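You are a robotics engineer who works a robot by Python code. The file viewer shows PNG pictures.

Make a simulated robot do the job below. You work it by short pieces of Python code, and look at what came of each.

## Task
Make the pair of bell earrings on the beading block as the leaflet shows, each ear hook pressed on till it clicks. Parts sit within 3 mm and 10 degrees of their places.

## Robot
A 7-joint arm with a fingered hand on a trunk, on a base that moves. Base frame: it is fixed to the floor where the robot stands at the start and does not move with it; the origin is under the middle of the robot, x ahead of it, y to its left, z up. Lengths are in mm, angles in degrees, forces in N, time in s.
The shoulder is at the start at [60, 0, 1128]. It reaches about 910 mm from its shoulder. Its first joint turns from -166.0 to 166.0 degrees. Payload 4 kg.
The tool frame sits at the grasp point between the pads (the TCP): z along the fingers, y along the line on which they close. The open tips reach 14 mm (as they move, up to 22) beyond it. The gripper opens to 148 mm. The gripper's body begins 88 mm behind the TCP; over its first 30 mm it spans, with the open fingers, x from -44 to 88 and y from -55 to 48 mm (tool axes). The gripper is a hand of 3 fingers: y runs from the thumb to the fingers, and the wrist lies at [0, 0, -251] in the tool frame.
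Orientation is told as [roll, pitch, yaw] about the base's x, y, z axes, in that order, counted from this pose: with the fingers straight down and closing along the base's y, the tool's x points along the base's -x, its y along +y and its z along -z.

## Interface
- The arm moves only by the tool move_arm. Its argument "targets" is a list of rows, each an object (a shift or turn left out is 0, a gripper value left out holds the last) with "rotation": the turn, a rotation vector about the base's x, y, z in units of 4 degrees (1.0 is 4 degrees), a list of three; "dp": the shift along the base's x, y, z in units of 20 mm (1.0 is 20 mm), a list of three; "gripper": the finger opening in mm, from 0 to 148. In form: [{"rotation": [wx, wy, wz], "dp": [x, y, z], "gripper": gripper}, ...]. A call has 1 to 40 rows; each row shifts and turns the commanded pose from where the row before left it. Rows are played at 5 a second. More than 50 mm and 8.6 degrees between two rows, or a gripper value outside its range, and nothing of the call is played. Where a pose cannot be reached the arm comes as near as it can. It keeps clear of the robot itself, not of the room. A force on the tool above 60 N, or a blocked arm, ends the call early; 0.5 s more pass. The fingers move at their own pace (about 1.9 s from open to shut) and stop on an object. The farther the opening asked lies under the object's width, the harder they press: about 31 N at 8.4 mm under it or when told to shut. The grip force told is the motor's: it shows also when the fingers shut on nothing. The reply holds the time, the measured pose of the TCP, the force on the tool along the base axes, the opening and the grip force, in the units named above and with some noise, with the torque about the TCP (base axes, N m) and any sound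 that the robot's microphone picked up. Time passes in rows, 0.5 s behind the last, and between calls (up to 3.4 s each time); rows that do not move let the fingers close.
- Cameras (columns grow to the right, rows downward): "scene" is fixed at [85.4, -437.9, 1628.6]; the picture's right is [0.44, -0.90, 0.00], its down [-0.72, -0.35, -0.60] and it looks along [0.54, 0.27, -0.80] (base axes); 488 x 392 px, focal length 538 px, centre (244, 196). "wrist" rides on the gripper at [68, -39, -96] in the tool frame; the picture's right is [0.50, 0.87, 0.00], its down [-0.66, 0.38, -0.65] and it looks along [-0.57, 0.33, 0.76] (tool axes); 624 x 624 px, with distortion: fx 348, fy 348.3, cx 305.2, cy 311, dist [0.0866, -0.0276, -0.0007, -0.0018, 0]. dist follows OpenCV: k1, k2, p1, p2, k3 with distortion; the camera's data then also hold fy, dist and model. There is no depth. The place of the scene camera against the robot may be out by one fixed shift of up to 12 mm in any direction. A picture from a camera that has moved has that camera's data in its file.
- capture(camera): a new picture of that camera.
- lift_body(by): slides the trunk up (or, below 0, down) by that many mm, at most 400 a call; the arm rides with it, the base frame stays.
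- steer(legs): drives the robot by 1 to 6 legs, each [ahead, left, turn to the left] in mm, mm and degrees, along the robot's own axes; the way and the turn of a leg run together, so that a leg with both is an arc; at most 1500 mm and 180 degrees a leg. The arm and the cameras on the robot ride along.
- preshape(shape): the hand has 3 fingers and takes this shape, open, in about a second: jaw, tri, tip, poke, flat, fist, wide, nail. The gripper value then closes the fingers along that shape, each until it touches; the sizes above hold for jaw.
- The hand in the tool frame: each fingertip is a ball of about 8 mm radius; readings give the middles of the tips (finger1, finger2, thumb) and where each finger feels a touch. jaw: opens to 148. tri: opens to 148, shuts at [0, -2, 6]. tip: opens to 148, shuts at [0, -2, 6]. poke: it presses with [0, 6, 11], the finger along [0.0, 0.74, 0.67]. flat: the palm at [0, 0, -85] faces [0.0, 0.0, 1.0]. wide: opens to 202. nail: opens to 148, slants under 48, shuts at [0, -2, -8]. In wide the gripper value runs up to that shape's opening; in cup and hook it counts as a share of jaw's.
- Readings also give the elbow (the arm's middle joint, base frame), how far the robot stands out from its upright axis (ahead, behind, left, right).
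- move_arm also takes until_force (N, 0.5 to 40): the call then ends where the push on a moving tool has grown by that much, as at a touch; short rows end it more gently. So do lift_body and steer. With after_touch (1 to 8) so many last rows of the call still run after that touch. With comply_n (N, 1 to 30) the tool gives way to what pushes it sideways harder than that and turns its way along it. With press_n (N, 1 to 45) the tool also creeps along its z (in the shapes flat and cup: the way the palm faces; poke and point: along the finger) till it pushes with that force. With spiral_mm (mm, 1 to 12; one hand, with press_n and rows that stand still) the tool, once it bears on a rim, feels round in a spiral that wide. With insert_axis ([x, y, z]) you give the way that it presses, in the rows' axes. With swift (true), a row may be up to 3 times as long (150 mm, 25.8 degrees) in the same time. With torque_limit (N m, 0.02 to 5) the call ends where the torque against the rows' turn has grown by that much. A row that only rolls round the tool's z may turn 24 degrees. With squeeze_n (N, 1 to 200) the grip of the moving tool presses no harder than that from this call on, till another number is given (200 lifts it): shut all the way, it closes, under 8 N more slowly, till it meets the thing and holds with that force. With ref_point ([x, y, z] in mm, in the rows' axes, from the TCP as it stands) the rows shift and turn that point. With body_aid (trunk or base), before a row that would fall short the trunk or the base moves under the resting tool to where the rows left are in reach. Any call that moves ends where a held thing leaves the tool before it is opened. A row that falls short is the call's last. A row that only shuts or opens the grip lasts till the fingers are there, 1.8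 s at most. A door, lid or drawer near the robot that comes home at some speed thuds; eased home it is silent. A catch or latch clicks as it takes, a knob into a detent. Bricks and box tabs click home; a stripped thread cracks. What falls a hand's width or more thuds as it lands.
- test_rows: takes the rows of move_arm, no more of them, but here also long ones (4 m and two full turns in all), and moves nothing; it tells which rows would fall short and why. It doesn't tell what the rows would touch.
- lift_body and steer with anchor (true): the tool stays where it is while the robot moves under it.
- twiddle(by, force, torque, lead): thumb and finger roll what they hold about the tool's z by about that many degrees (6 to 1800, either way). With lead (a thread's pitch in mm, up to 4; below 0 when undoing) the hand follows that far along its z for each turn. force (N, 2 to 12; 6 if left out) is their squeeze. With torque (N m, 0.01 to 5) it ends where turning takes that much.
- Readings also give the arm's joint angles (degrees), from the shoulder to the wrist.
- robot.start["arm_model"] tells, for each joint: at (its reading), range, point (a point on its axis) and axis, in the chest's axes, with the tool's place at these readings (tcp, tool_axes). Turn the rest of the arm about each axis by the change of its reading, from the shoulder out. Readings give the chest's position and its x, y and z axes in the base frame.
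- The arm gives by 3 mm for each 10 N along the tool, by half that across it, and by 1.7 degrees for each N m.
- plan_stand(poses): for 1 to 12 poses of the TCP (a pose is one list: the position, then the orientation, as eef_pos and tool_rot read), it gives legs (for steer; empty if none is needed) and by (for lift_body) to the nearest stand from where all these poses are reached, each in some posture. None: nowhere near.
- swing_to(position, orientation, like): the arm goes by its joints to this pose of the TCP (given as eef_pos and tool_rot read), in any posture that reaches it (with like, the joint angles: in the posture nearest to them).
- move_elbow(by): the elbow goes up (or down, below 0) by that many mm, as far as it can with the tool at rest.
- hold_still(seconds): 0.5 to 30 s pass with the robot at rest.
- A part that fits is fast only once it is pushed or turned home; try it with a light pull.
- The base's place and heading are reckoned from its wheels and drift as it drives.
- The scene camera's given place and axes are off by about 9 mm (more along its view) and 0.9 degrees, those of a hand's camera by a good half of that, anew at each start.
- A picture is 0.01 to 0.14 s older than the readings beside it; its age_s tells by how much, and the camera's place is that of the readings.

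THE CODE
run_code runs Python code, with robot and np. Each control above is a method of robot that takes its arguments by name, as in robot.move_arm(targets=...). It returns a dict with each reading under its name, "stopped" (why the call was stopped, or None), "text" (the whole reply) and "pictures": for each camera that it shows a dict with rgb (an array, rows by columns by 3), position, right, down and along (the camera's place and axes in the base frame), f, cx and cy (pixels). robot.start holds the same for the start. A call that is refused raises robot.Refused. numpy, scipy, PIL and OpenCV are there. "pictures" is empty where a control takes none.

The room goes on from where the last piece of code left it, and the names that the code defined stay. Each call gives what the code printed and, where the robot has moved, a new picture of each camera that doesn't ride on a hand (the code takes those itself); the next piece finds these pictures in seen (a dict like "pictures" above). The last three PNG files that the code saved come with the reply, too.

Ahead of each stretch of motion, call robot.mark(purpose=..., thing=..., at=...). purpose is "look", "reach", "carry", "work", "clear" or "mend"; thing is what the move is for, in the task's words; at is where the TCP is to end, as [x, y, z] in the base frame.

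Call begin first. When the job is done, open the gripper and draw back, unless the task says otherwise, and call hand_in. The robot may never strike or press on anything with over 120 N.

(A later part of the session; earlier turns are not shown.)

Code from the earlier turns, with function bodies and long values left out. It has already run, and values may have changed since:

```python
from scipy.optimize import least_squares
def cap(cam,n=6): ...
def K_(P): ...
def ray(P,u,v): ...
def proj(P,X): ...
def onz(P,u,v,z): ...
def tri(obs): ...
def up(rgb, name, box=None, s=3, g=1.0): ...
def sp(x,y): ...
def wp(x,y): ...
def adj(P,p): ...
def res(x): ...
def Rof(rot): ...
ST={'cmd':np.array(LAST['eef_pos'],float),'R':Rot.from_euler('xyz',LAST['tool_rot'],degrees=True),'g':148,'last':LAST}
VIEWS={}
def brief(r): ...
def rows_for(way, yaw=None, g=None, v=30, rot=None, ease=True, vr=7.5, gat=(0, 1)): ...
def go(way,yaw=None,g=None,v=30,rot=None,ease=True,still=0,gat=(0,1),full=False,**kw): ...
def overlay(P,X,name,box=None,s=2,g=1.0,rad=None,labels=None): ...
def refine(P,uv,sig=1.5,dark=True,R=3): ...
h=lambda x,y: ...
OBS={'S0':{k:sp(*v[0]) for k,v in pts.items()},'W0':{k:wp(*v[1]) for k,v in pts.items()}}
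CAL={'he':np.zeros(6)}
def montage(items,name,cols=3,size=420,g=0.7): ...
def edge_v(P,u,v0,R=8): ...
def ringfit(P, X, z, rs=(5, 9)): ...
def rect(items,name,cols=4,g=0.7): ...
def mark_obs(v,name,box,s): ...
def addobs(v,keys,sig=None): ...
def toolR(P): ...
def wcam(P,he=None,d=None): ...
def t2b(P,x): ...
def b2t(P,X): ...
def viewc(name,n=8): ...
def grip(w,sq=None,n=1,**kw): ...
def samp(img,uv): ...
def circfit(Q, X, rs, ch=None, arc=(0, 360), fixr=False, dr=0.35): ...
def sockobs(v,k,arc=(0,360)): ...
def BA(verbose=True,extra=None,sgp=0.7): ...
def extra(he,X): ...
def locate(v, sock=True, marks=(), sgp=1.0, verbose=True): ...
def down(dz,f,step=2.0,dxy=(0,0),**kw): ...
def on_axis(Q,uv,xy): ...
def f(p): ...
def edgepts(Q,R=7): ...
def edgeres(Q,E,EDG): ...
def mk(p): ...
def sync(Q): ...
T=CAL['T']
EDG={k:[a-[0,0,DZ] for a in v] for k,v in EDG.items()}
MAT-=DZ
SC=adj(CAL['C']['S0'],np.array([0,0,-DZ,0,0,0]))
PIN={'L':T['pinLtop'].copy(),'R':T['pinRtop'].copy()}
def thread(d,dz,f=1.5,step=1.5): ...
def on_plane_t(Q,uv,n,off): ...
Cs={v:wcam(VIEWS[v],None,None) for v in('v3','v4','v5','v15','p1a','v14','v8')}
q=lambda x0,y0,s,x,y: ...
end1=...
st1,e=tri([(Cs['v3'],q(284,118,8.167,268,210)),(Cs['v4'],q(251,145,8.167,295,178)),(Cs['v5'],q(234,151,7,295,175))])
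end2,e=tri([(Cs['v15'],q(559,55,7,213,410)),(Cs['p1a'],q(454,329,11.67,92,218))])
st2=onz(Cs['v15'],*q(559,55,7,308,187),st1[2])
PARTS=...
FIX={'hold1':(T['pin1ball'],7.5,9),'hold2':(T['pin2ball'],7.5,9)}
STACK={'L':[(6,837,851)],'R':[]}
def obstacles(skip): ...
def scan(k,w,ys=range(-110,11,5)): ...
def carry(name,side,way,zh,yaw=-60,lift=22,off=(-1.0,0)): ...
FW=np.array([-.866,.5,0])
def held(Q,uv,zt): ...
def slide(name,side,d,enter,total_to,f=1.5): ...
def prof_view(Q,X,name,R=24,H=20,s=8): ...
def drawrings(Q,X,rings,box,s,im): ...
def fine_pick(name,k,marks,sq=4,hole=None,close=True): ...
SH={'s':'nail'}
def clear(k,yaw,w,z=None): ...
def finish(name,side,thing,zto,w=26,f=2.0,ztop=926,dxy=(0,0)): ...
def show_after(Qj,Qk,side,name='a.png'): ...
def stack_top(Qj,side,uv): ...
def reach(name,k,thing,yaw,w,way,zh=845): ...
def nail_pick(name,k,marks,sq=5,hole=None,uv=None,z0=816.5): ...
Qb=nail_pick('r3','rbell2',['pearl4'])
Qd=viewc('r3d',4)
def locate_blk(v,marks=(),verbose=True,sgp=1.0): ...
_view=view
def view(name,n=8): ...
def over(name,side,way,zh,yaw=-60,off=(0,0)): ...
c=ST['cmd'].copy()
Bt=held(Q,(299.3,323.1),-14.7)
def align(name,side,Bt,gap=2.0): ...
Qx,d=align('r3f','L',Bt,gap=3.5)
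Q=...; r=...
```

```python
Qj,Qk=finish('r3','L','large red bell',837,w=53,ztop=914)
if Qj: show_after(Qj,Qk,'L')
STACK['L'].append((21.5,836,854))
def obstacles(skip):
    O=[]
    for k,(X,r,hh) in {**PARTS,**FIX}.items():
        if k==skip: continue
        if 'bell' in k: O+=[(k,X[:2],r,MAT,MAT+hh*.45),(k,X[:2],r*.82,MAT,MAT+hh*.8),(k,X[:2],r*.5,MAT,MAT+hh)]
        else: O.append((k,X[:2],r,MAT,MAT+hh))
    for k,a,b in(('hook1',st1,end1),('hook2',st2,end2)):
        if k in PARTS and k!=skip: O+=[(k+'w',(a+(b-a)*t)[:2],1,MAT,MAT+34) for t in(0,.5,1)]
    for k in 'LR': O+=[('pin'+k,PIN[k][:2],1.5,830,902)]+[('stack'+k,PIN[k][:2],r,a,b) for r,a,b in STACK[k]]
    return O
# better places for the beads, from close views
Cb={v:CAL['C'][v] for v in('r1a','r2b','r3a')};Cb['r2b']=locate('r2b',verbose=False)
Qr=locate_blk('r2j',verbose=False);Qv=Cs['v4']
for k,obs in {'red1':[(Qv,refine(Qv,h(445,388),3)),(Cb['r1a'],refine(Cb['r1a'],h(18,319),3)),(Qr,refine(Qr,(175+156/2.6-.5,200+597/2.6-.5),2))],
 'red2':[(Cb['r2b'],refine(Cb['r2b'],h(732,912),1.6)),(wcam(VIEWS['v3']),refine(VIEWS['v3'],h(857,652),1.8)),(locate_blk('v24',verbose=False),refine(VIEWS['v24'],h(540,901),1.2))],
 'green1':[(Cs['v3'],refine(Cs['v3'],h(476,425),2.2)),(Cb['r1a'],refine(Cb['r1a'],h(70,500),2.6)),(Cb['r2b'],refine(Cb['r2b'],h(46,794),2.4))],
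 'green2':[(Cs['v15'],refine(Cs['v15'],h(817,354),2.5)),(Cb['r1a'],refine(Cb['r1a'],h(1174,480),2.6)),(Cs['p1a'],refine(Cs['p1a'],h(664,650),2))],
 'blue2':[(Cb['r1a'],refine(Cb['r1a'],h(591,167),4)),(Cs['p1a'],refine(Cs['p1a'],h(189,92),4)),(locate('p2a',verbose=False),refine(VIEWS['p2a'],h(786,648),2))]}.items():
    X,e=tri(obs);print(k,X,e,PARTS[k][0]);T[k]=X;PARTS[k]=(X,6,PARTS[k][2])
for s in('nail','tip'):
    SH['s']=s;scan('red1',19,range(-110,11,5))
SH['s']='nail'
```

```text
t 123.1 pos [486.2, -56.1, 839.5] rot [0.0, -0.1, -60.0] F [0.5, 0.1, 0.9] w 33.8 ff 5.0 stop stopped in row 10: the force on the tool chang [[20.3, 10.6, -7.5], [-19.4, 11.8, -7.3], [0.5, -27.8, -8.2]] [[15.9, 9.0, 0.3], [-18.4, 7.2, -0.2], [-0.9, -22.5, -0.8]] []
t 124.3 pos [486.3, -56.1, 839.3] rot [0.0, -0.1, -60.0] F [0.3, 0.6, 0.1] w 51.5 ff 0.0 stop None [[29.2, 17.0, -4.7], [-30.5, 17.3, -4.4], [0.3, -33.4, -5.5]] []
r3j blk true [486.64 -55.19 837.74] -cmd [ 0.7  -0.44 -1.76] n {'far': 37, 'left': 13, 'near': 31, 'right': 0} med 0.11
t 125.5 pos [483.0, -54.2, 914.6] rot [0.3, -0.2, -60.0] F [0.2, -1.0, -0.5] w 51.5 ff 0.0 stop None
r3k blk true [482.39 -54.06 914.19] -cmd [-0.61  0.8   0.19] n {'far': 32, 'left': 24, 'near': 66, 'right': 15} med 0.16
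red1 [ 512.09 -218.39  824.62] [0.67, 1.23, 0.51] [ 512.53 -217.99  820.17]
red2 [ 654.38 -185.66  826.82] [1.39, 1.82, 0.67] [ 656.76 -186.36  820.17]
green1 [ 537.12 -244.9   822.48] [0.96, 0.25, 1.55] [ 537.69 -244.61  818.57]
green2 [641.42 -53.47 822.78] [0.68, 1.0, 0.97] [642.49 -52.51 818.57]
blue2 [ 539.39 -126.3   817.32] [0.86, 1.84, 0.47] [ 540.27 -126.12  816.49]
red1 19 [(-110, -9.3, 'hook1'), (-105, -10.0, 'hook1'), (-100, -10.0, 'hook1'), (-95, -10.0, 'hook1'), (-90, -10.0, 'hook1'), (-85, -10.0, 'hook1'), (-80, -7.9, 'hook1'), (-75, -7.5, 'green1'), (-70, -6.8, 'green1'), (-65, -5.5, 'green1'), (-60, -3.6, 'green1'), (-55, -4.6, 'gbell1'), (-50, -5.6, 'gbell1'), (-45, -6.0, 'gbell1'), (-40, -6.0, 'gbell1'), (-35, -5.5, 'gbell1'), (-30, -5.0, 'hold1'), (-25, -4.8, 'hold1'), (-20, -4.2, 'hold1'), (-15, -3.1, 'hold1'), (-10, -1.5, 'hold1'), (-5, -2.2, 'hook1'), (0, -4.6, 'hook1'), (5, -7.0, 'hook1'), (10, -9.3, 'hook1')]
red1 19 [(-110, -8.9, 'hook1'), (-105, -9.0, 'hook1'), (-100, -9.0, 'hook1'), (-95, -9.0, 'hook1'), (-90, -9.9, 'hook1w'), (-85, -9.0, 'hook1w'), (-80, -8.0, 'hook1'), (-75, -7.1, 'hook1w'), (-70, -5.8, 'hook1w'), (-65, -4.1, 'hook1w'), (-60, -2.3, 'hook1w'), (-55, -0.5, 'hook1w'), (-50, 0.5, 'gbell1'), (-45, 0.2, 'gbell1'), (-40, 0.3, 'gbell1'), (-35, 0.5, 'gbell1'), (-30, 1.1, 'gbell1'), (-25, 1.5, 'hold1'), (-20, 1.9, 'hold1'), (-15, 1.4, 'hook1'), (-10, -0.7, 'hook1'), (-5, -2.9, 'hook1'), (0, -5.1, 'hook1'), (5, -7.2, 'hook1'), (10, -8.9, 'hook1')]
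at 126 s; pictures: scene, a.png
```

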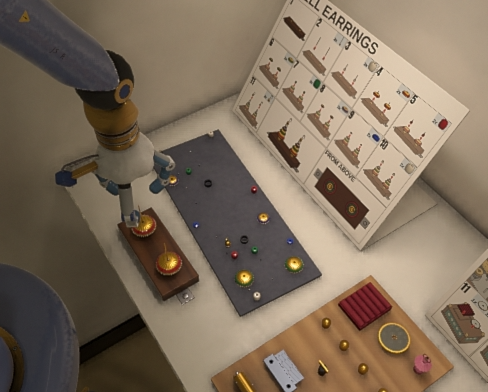

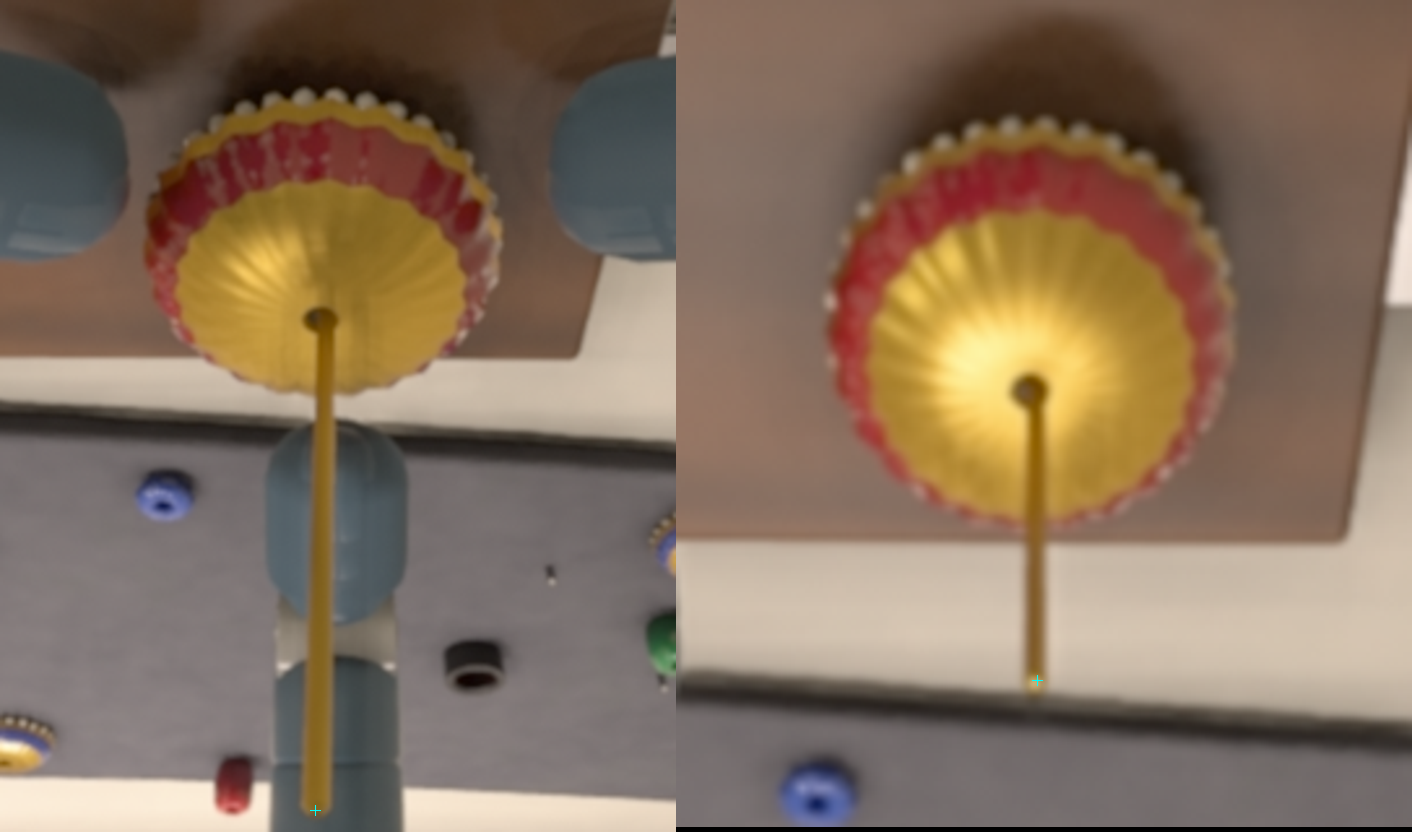

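```python
T['red1'][2]=T['red2'][2]=825.0;T['red2'][:2]=[655.6,-186.2];PARTS['red2']=(T['red2'],6,16)
robot.mark(purpose='reach',thing='red bead',at=[512.1,-218.4,824])
r=robot.preshape(shape='tip');ST['last']=r;SH['s']='tip';print(brief(r))
X=PARTS['red1'][0]
r=go([[490,-75,932],[505,-150,932],[X[0],X[1]+5,925]],yaw=-22,g=19,v=26,squeeze_n=200);print(r['fingertips'])
r=go([[X[0],X[1],905],[X[0],X[1],860]],v=25,still=1);print(r['fingertips'])
Q=viewc('b1a')
overlay(Q,[T[k] for k in('red1','bbell1','gbell1','gbell2','pearl1','green1')],'a.png',None,2,0.8)
```

```text
t 126.4 pos [483.0, -54.1, 914.2] rot [0.2, -0.2, -60.0] F [-0.7, -0.9, -0.3] w 138.8 ff 0.1 stop None
t 128.7 pos [511.5, -213.9, 924.9] rot [0.1, -0.1, -21.8] F [0.6, -0.7, 0.8] w 22.3 ff 0.1 stop None
[[15.2, 9.1, 6.3], [-15.0, 8.6, 6.2], [0.0, -22.4, 5.6]]
t 130.1 pos [512.5, -218.3, 861.6] rot [0.0, -0.2, -21.9] F [0.7, -0.1, -0.1] w 18.9 ff 0.1 stop None
[[15.2, 9.1, 6.3], [-15.1, 7.7, 6.0], [0.3, -17.7, 5.9]]
at 130 s; pictures: scene, a.png
```

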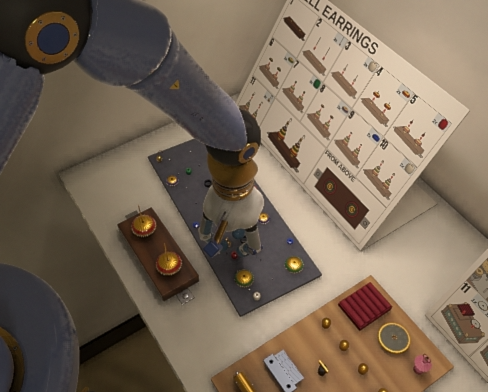

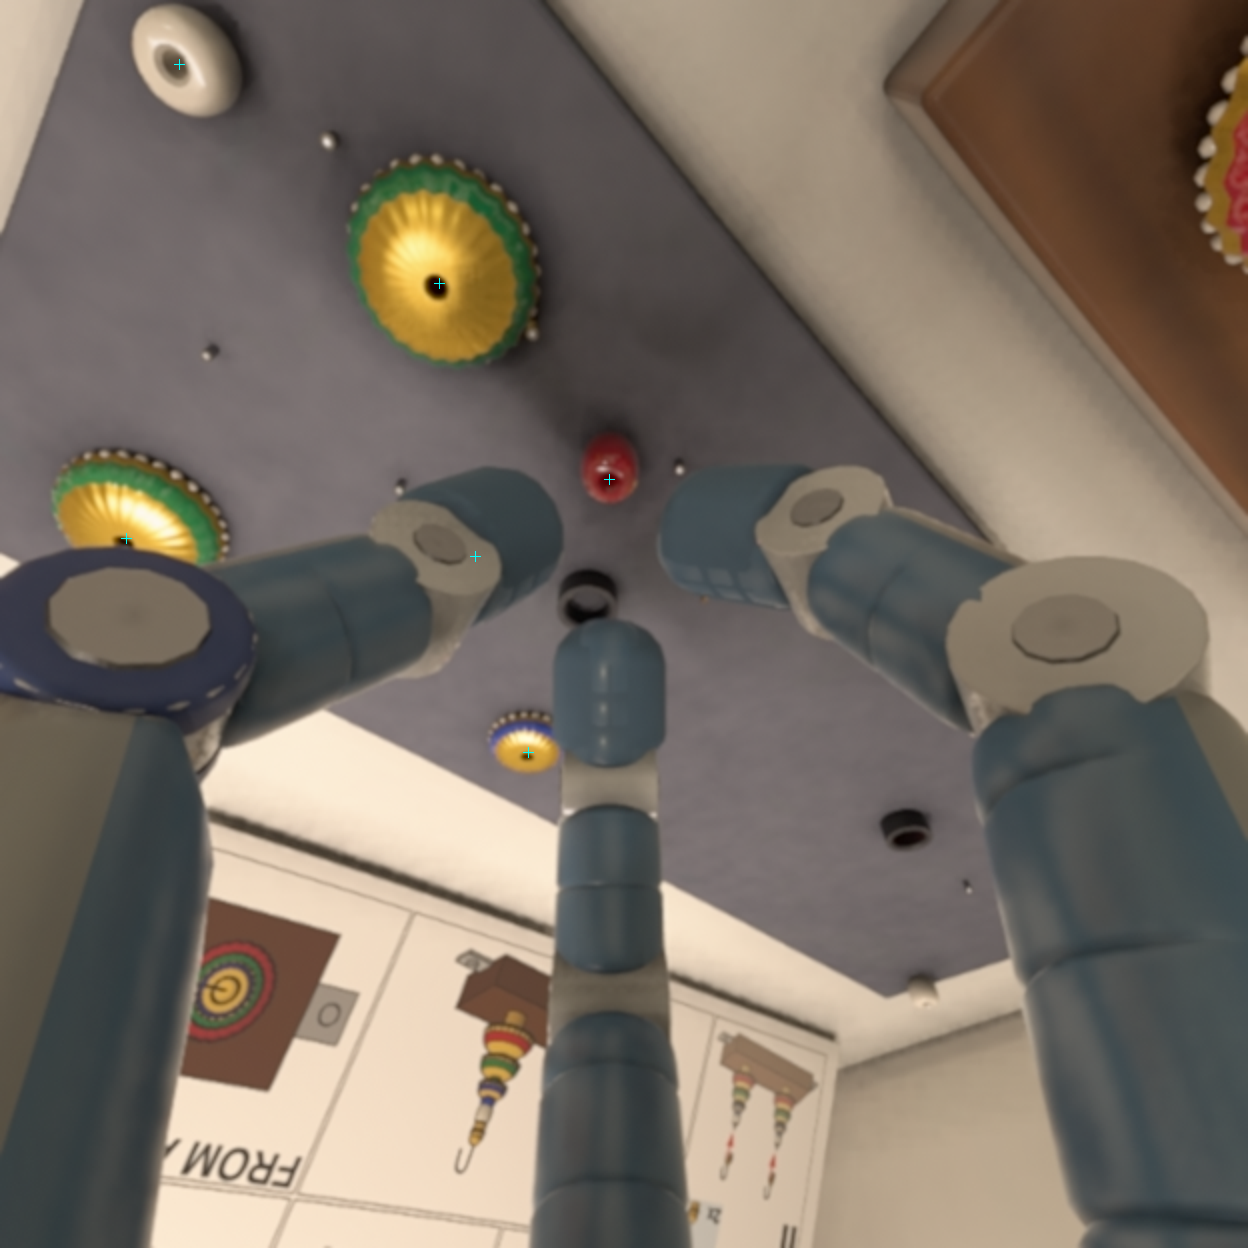

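```python
def fine_pick(name,k,marks,sq=4,hole=None,close=True,uv=None):
    hk=hole or k
    addobs(name+'a',marks+[hk])
    if uv is not None: OBS[name+'a'][hk]=uv
    Q=locate(name+'a');sync(Q)
    X=onz(Q,*OBS[name+'a'][hk],T[hk][2]);print('part at',X,'moved',X-T[hk])
    if np.linalg.norm((X-T[hk])[:2])>2: print('CHECK');return None
    r=go([[X[0],X[1],848],[X[0],X[1],827]],v=13)
    r=down(5.5,1.5,1.4)
    view(name+'b');addobs(name+'b',marks);Q=locate(name+'b');sync(Q);print('in tool',b2t(Q,X))
    if close:
        r=grip(0,sq,2);view(name+'c',4)
    return Q
Qb=fine_pick('b1','red1',['gbell1','bbell1'],sq=4)
robot.mark(purpose='carry',thing='red bead',at=[437.4,-132.6,868])
r=go(ST['cmd']+[0,0,24],v=11);print(r['fingertips'],r.get('touch'))
Qd=viewc('b1d',4)
montage([(Qb,(305,290),45),(Qd,(305,290),45)],'a.png',cols=2,size=810)
```

```text
b1a d [ 0.07  0.36 -1.25  0.01  0.01 -0.04] true [ 512.57 -217.94  860.35] true-cmd [0.48 0.46 0.35] {'gbell1': 0.2, 'bbell1': 0.2, 'red1': 0.9}
part at [ 511.7  -218.42  825.  ] moved [-0.39 -0.03  0.  ]
t 131.2 pos [511.9, -218.9, 827.2] rot [0.0, -0.2, -21.9] F [0.0, 0.5, 0.1] w 18.9 ff 0.0 stop None
t 132.7 pos [512.2, -218.8, 822.6] rot [-0.1, -0.2, -22.0] F [-0.1, 0.0, 1.0] w 19.2 ff 0.1 stop stopped in row 4: the force on the tool changed by as
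['fingertips: [[15.2, 9.1, 6.3], [-15.1, 7.7, 6.0], [0.3, -17.7, 5.9]]', 'touch: [[14.0, 6.6, 14.9], [-13.1, 8.8, 14.9], -]']
b1b d [-0.56 -0.18  0.51 -0.   -0.    0.01] true [ 511.64 -218.98  823.11] true-cmd [-0.07 -0.56  0.51] {'gbell1': 0.0, 'bbell1': 0.1}
in tool [ 0.14  0.54 -1.89]
t 133.8 pos [512.0, -218.7, 822.3] rot [-0.1, -0.2, -22.0] F [-0.5, 0.3, 0.4] w 9.3 ff 3.8 stop None [[11.0, 6.0, 5.1], [-9.5, 6.3, 6.4], [0.2, -12.3, 6.1]] ['touch: [[4.5, 3.1, 5.7], [-4.8, 3.2, 6.0], [-0.2, -5.2, 6.5]]']
t 134.7 pos [510.9, -220.6, 847.3] rot [0.0, -0.3, -21.8] F [0.0, -0.2, -0.4] w 8.6 ff 4.0 stop None
[[12.2, 6.5, 5.9], [-10.1, 5.9, 6.7], [0.3, -11.5, 5.2]] [[5.9, 3.6, 5.9], [-3.8, 2.6, 5.5], [-0.3, -4.8, 5.2]]
at 135 s; pictures: scene, a.png
```

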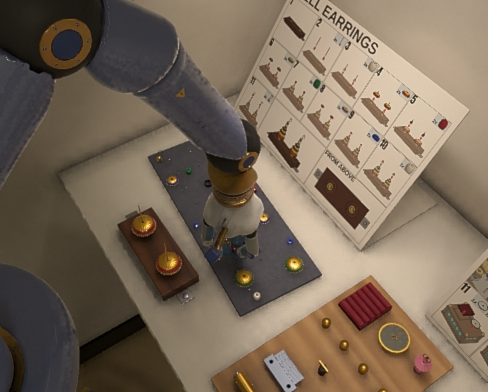

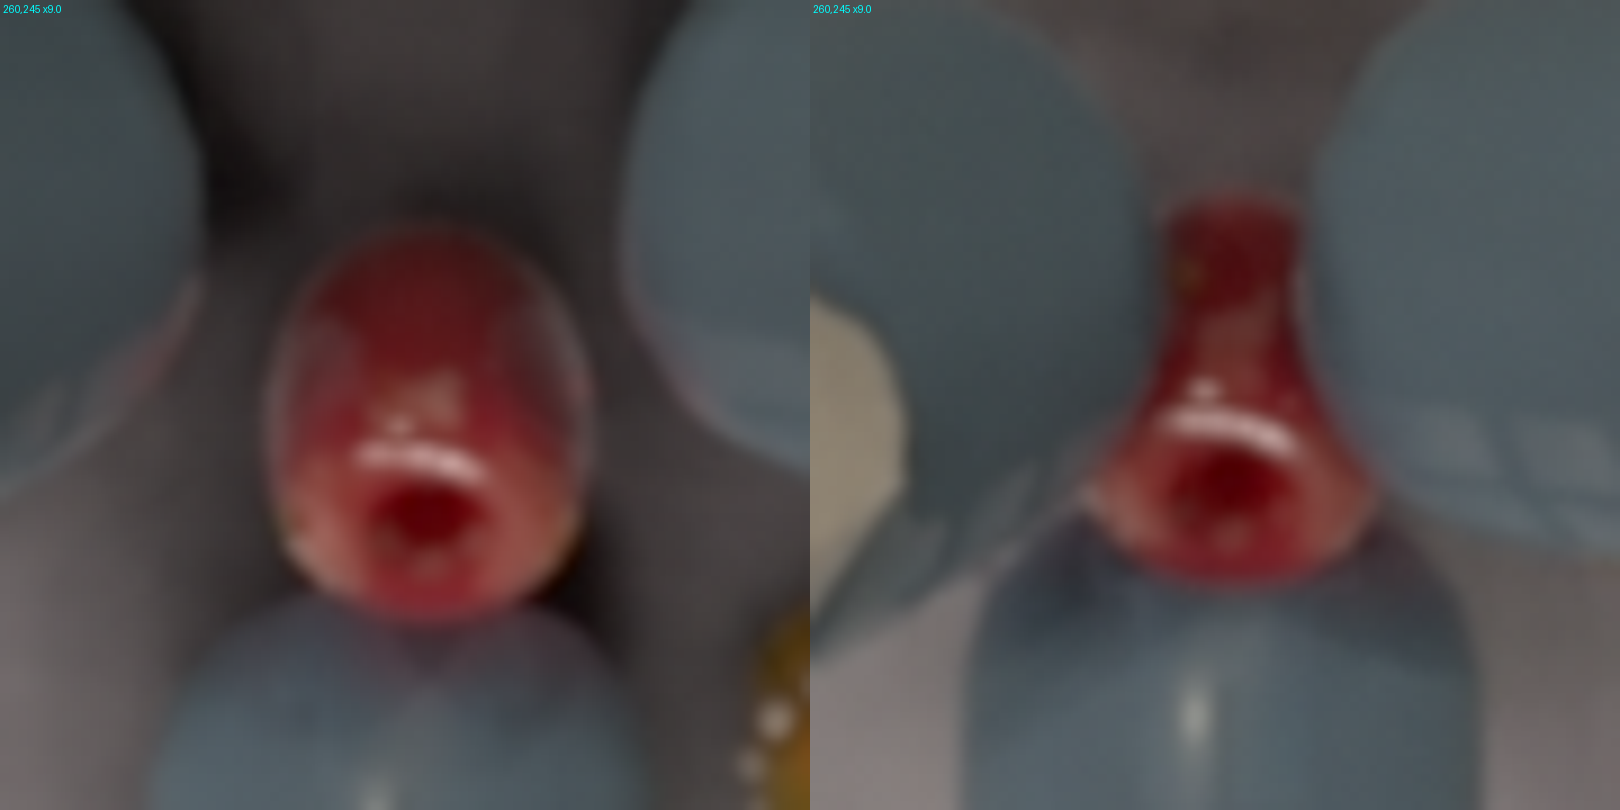

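```python
print(held(Qb,(307.1,302.3),-1.7),b2t(Qb,T['red1']))
PARTS.pop('red1');c=ST['cmd'].copy()
Q=over('b1','R',[[c[0]-3,c[1]+4,890],[480,-182,924]],922,off=(0.5,0))
montage([(Qb,(305,285),45),(Q,(305,285),45)],'a.png',cols=2,size=810)
```

```text
[ 0.02  1.01 -1.7 ] [-0.2   0.71 -1.89]
t 136.5 pos [438.1, -132.4, 922.4] rot [0.0, -0.1, -59.9] F [0.3, -0.3, 0.3] w 8.6 ff 4.4 stop None
[[12.2, 6.5, 5.9], [-10.1, 5.9, 6.7], [0.3, -11.5, 5.2]] [[5.8, 2.9, 5.8], [-4.6, 3.1, 6.6], [0.5, -4.7, 7.0]]
b1f blk true [ 438.43 -132.35  921.89] -cmd [ 0.49  0.21 -0.11] n {'far': 38, 'left': 20, 'near': 56, 'right': 26} med 0.08
pin in tool [ 0.32 -0.94 20.17] [[302.37 261.51]]
at 137 s; pictures: scene, a.png
```

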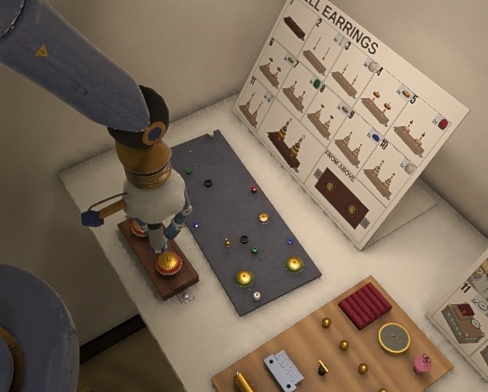

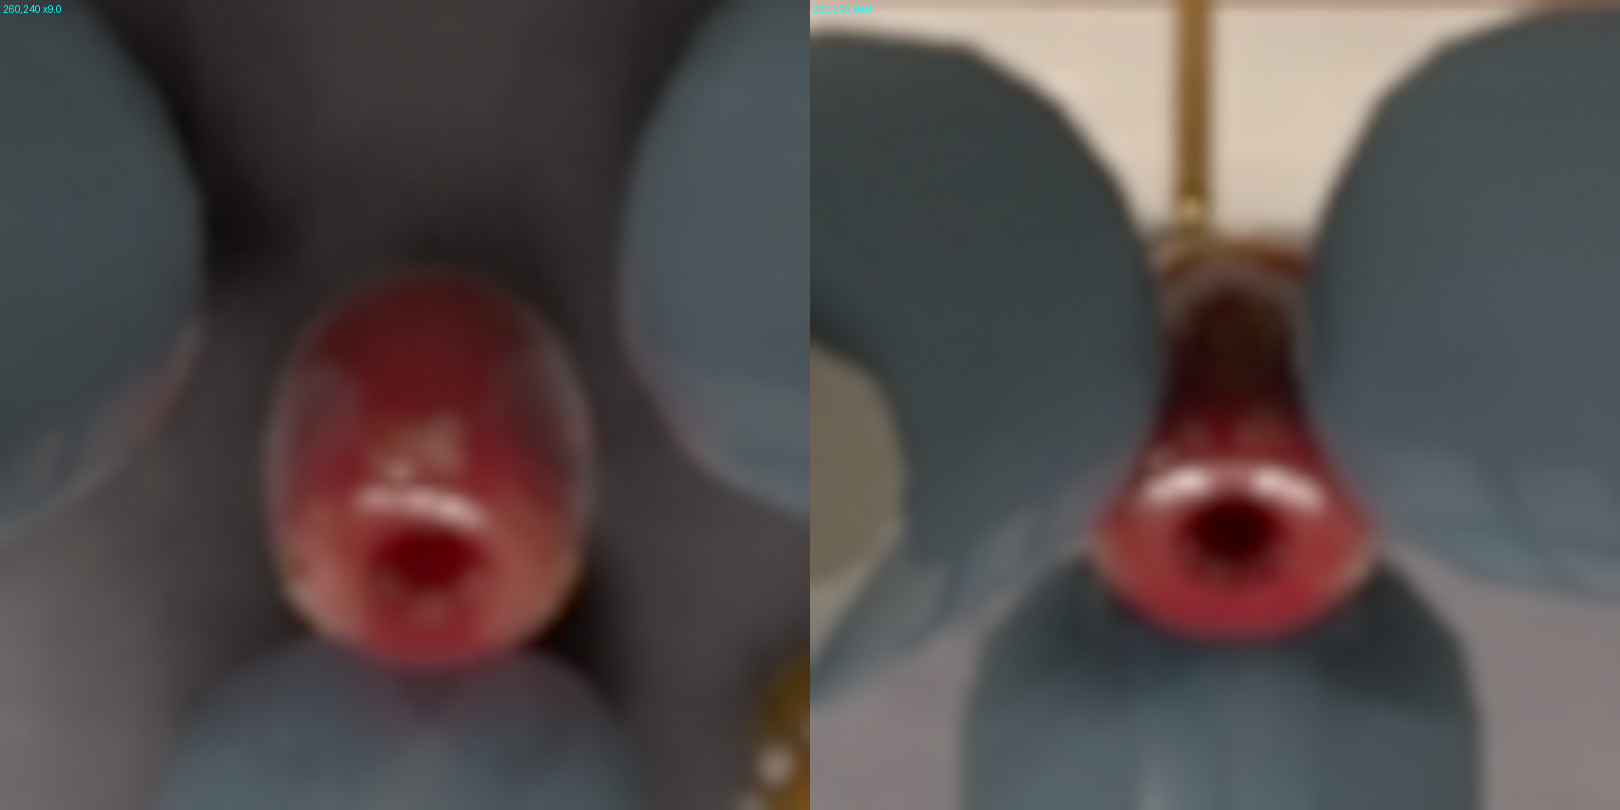

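```python
Bt=held(Q,(306.4,298.4),-1.5)+[0,0,15.7]-0.2*FW;print(Bt)
def do_thread(name,side,Bt,gap=2.5,enter=9,cpx=(305,285),hw=45):
    Qx,d=align(name+'f',side,Bt,gap=gap)
    if np.linalg.norm(d[:2])>1.3:
        montage([(Qx,cpx,hw)],'a.png',cols=1,size=810);print('NOT THREADED');return None
    r,Q=slide(name,side,d*0.85,enter,None);print(proj(Q,PIN[side]))
    montage([(Qx,cpx,hw),(Q,cpx,hw),(Q,(305,265),100)],'a.png',cols=3,size=600);return r
r=do_thread('b1','R',Bt)
```

```text
[ 1.34 -0.02 14.2 ]
shift [-0.29 -1.35 -3.47]
t 137.0 pos [438.3, -133.7, 920.4] rot [0.1, 0.1, -59.9] F [-0.5, 0.2, 0.2] w 8.6 ff 4.4 stop None
b1fx blk true [ 437.91 -133.78  918.86] -cmd [-0.22 -0.07  0.43] n {'far': 35, 'left': 20, 'near': 58, 'right': 26} med 0.06
rest [ 0.22  0.02 -2.94] [[12.2, 6.5, 5.9], [-10.1, 5.9, 6.7], [0.3, -11.5, 5.2]]
t 138.6 pos [437.4, -134.8, 909.4] rot [0.1, 0.1, -59.9] F [-0.8, -0.2, -0.1] w 8.9 ff 4.2 stop None [[12.2, 6.5, 5.9], [-10.1, 5.9, 6.7], [0.4, -10.8, 5.4]] [[5.0, 2.5, 5.8], [-4.1, 3.1, 6.0], [0.3, -4.8, 6.6]] []
b1h blk true [ 437.39 -134.47  909.83] -cmd [-0.71 -0.71 -0.03] n {'far': 28, 'left': 19, 'near': 53, 'right': 26} med 0.06
pin in tool [1.61 0.99 8.11]
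[[309.15 280.76]]
at 139 s; pictures: scene, a.png
```

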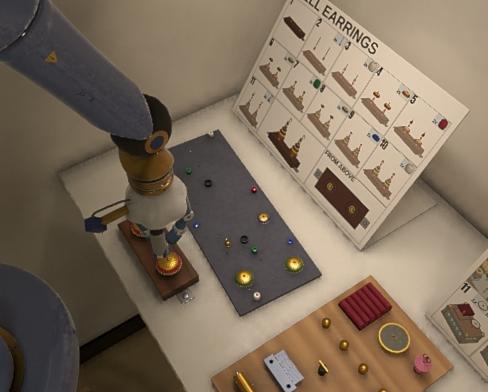

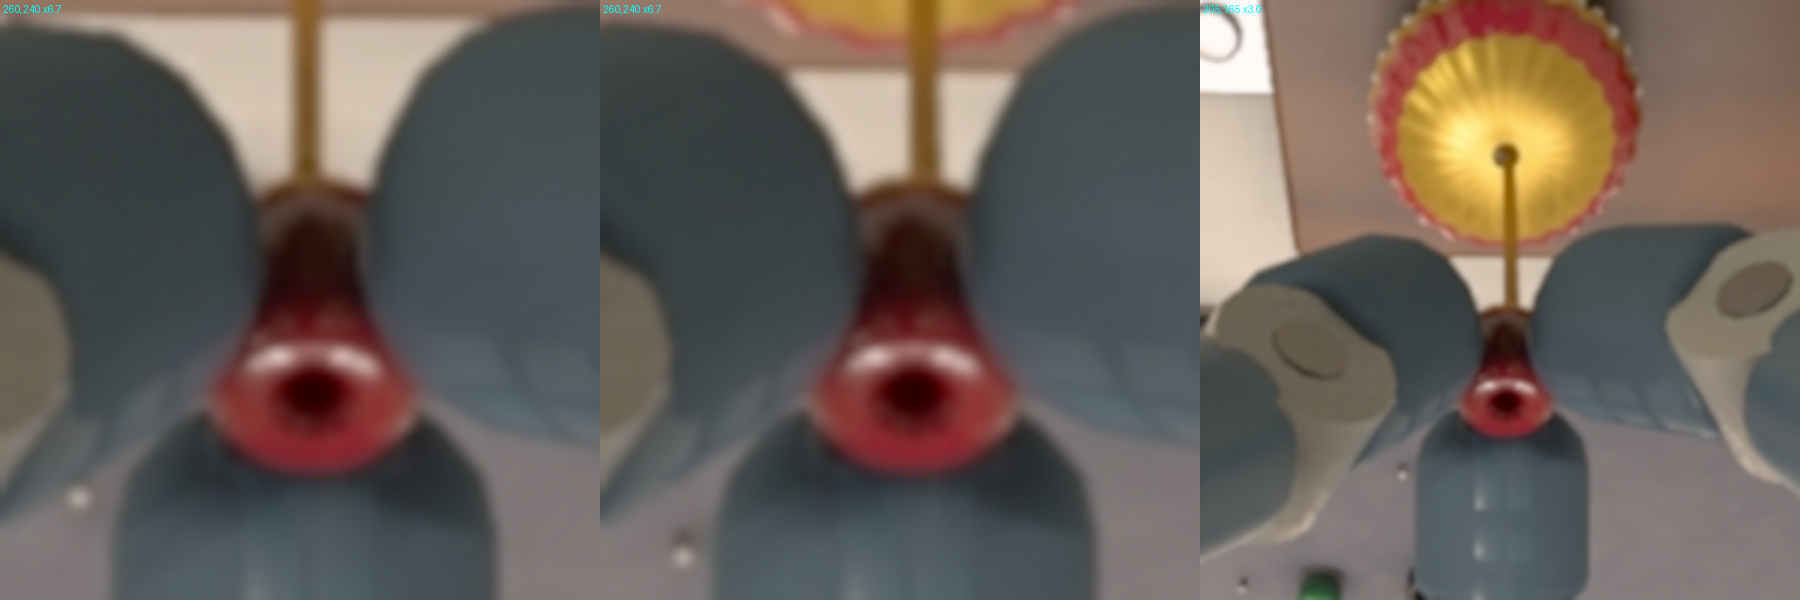

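```python
def recentre(name,side,Bt):
    Q=locate_blk(name+'h',verbose=False);sync(Q);return (PIN[side]-t2b(Q,Bt))[:2]*0.7
Qj,Qk=finish('b1','R','red bead',867.8,w=24,ztop=925,dxy=recentre('b1','R',Bt))
if Qj:
    show_after(Qj,Qk,'R');STACK['R'].append((6,853,870))
    Q=reach('b2','red2','red bead',-60,24,[[520,-152,925],[620,-178,895]],zh=856)
    overlay(Q,[T[k] for k in('red2','bbell1','bbell2','gbell2','pearl4')],'b.png',None,2,0.8)
```

```text
t 140.7 pos [437.6, -133.6, 868.5] rot [0.0, 0.2, -59.8] F [0.5, 0.3, 0.7] w 8.9 ff 3.4 stop None [[12.2, 6.5, 5.9], [-10.1, 5.9, 6.7], [0.4, -10.8, 5.4]] [[5.6, 3.5, 5.3], [-4.0, 2.2, 6.2], [0.0, -5.5, 5.3]] []
t 142.0 pos [437.4, -133.5, 868.6] rot [0.0, 0.2, -59.8] F [0.2, 0.4, 0.9] w 23.5 ff 0.1 stop None [[17.0, 10.5, 5.7], [-17.2, 10.7, 5.7], [0.0, -19.0, 6.0]] []
b1j blk true [ 438.13 -133.55  867.02] -cmd [ 0.23  0.41 -0.78] n {'far': 9, 'left': 0, 'near': 48, 'right': 14} med 0.15
t 143.1 pos [438.3, -133.6, 926.8] rot [0.1, 0.1, -59.8] F [0.5, 0.0, -1.4] w 24.3 ff 0.1 stop None
b1k blk true [ 437.77 -132.61  925.97] -cmd [ 0.33 -0.04  0.97] n {'far': 34, 'left': 20, 'near': 58, 'right': 25} med 0.07
t 145.7 pos [655.3, -186.7, 855.6] rot [-0.1, 0.2, -59.9] F [0.0, -0.5, -0.5] w 24.3 ff 0.1 stop None
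at 146 s; pictures: scene, a.png, b.png
```

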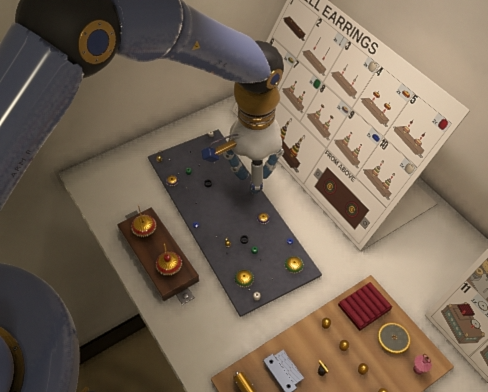

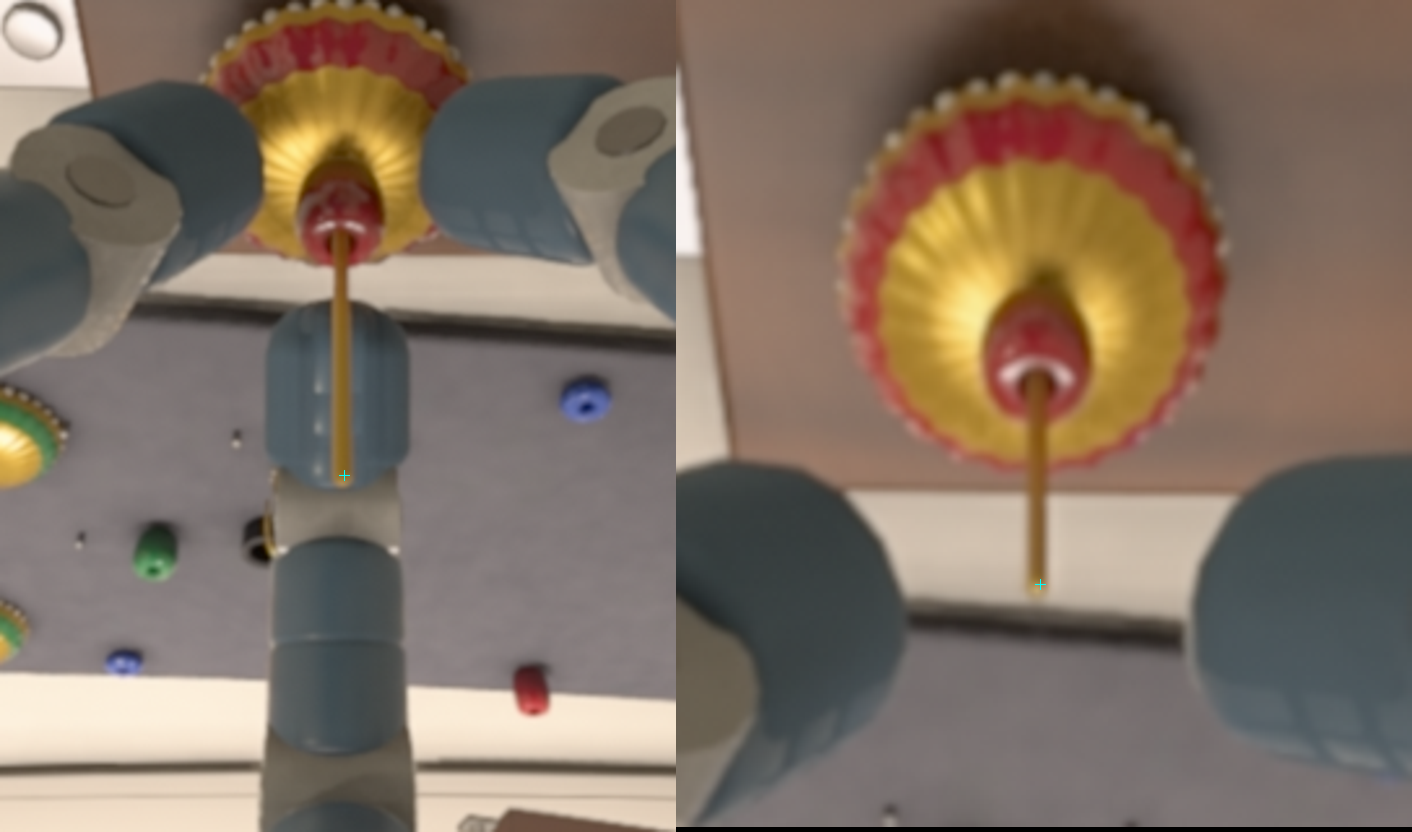

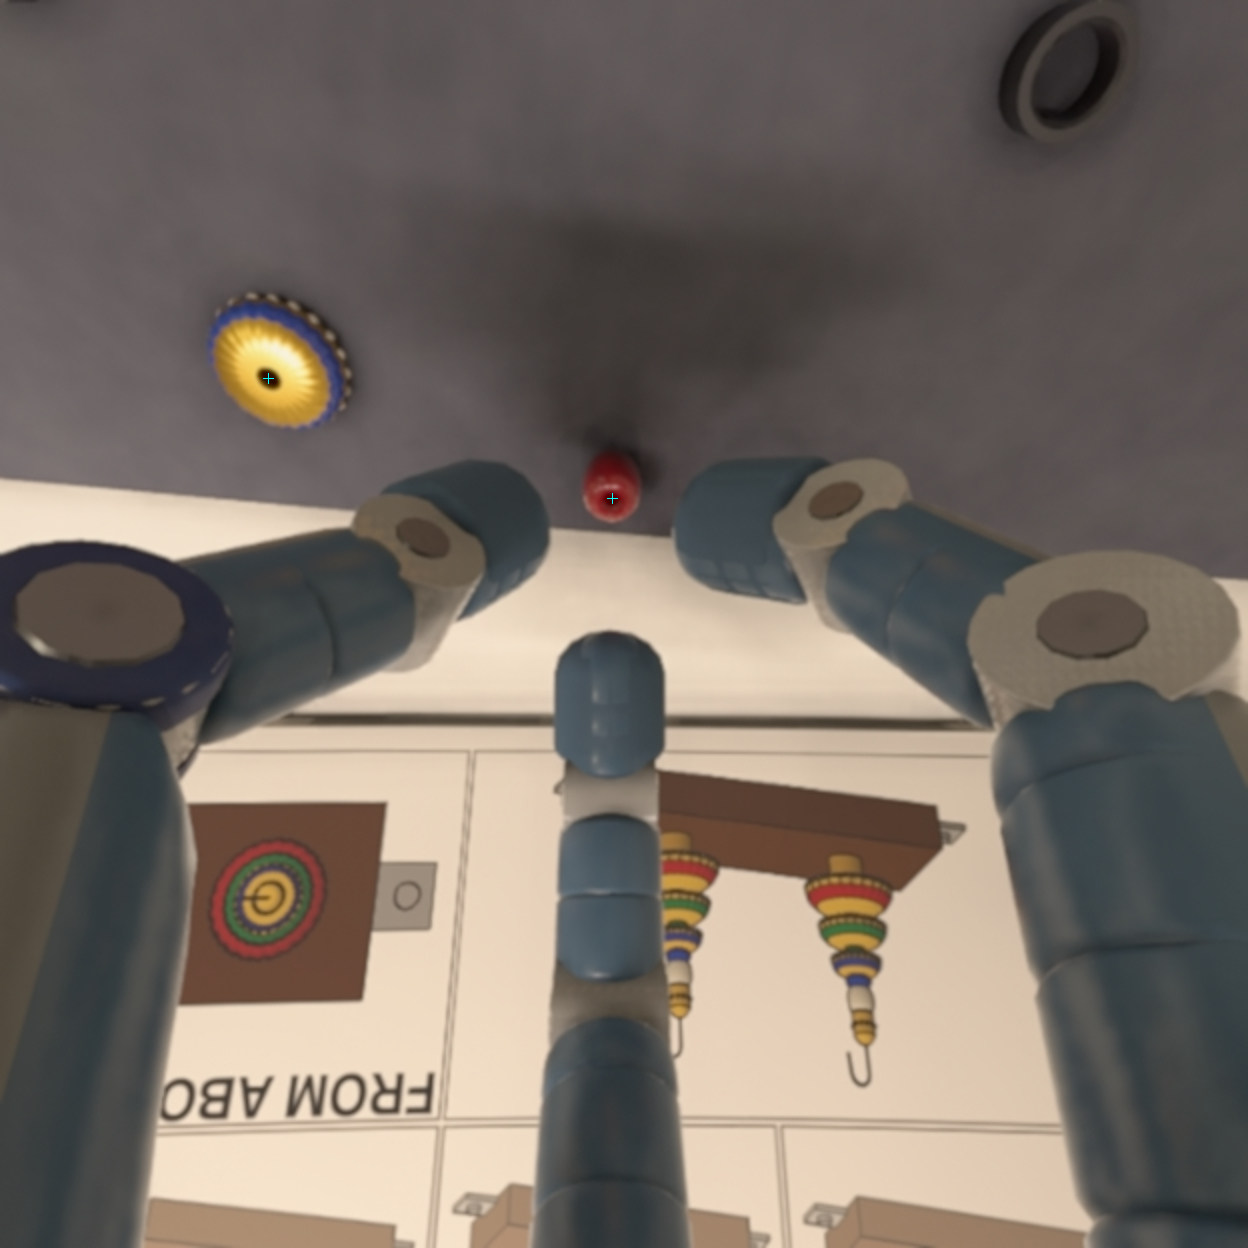

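```python
def pin_update(side,Qj,Qk,uj,uk):
    a=(175+uj[0]/2.6-.5,200+uj[1]/2.6-.5);b=(225+(uk[0]-676)/4.6-.5,130+uk[1]/4.6-.5)
    A=onz(Qj,*a,PIN[side][2]);B=onz(Qk,*b,PIN[side][2]);print(side,A-PIN[side],B-PIN[side]);return (A+B)/2
PIN['R']=pin_update('R',Qj,Qk,(342,479),(1038,589))
def fine_pick2(name,k,marks,z,sq=4,hole=None,uv=None):
    hk=hole or k
    addobs(name+'a',marks+[hk])
    if uv is not None: OBS[name+'a'][hk]=uv
    Q=locate(name+'a');sync(Q)
    X=onz(Q,*OBS[name+'a'][hk],T[hk][2]);print('part at',X,'moved',X-T[hk])
    if np.linalg.norm((X-T[hk])[:2])>2: print('CHECK');return None
    r=go([[X[0],X[1],z+15],[X[0],X[1],z]],v=11,still=1);print(r.get('touch'))
    view(name+'b');addobs(name+'b',marks+[hk]);Q=locate(name+'b');print('in tool',b2t(Q,X))
    r=grip(0,sq,2);view(name+'c',4)
    return Q
Qb=fine_pick2('b2','red2',['bbell1'],823.6)
if Qb is not None:
    robot.mark(purpose='carry',thing='red bead',at=[483,-54.9,868]);PARTS.pop('red2');c=ST['cmd'].copy()
    r=go(c+[0,0,22],v=11)
    if r.get('touch'):
        Q=over('b2','L',[[c[0]-25,c[1]+18,890],[550,-103,925]],923)
        montage([(Qb,(305,285),45),(Q,(305,285),45)],'a.png',cols=2,size=810)
```

```text
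R [ 0.36 -0.44  0.  ] [ 0.3  -0.38  0.  ]
b2a d [-0.17  0.31  0.55 -0.01  0.01  0.04] true [ 655.13 -186.39  856.15] true-cmd [-0.47 -0.19  0.15] {'bbell1': 0.5, 'red2': 0.9}
part at [ 655.92 -186.46  825.  ] moved [ 0.32 -0.26  0.  ]
t 146.9 pos [655.5, -186.3, 823.1] rot [0.1, 0.0, -59.8] F [0.3, 0.4, 0.2] w 24.3 ff 0.0 stop None
[[16.0, 9.3, 14.7], None, None]
b2b d [ 0.1  -0.11  0.36 -0.02  0.02  0.04] true [ 655.6  -186.41  823.46] true-cmd [-0.32  0.05 -0.14] {'bbell1': 0.5, 'red2': 1.0}
in tool [-0.2   0.25 -1.54]
t 148.4 pos [655.3, -186.4, 823.2] rot [0.0, 0.1, -60.0] F [0.2, -0.2, 0.9] w 5.3 ff 4.2 stop None [[5.3, 2.6, 6.4], [-17.2, 10.7, 5.7], [-0.4, -7.7, 5.7]] ['touch: [[-1.0, 3.2, 6.7], [-11.6, 6.3, 6.0], [-4.3, -1.5, 6.9]]']
t 149.3 pos [656.3, -187.2, 845.0] rot [-0.1, 0.1, -59.8] F [0.7, 0.1, 0.0] w 4.6 ff 3.7 stop None
t 151.9 pos [482.9, -55.0, 921.1] rot [0.1, 0.0, -59.9] F [-0.5, 0.0, -0.5] w 3.9 ff 4.2 stop None
[[3.6, 2.9, 5.6], [-16.2, 8.9, 4.1], [0.0, -7.3, 5.7]] [[-2.7, 2.3, 7.9], [-12.2, 6.4, 6.0], [-3.9, -1.3, 6.5]]
b2f blk true [482.81 -55.41 921.14] -cmd [-0.19 -0.55 -1.86] n {'far': 66, 'left': 25, 'near': 67, 'right': 25} med 0.12
pin in tool [ 0.39  0.42 19.43] [[305.69 264.08]]
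at 152 s; pictures: scene, a.png
```

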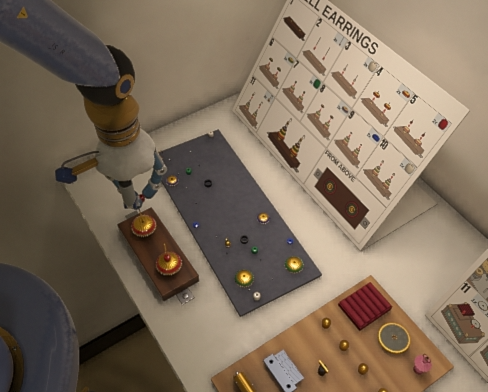

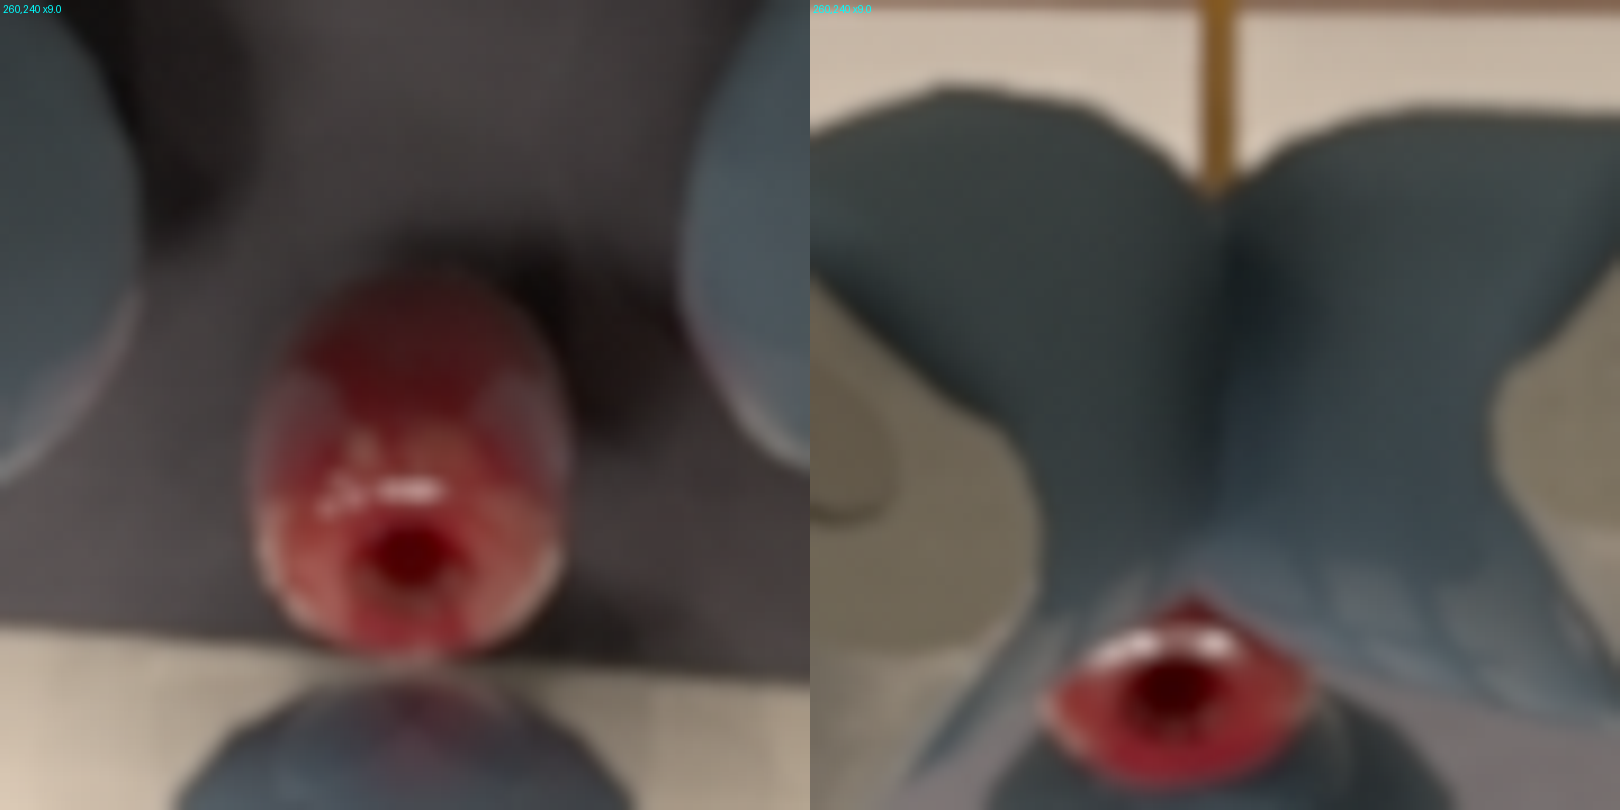

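```python
for z in(-1,-1.7,-2.5):print(held(Q,(300.1,316.2),z))
def circ3(t):
    t=np.array(t)[:,:2];A=2*(t[1:]-t[0]);b=(t[1:]**2).sum(1)-(t[0]**2).sum();c=np.linalg.solve(A,b);return c,np.linalg.norm(t[0]-c)
print(circ3(VIEWS['b2c']['tips']),circ3(VIEWS['b2f']['tips']),circ3(VIEWS['b1f']['tips']),circ3(VIEWS['p1f']['tips']),circ3(VIEWS['p2f']['tips']))
S=cap('scene',12)
montage([(VIEWS['b2c'],(303,305),30),(Q,(303,305),30),(S,proj(SC,t2b(Q,[-7,2,6]))[0],18)],'a.png',cols=3,size=600,g=0.55)
```

```text
[-6.9   2.37 -1.  ]
[-6.35  2.06 -1.7 ]
[-5.72  1.7  -2.5 ]
(array([-7.32,  2.85]), np.float64(12.618891198181617)) (array([-7.73,  1.17]), np.float64(11.46676796162817)) (array([1.19, 0.84]), np.float64(12.37482540597566)) (array([-2.22,  2.01]), np.float64(11.341107350355045)) (array([-1.18,  0.3 ]), np.float64(11.223807725105948))
at 152 s; pictures: a.png
```

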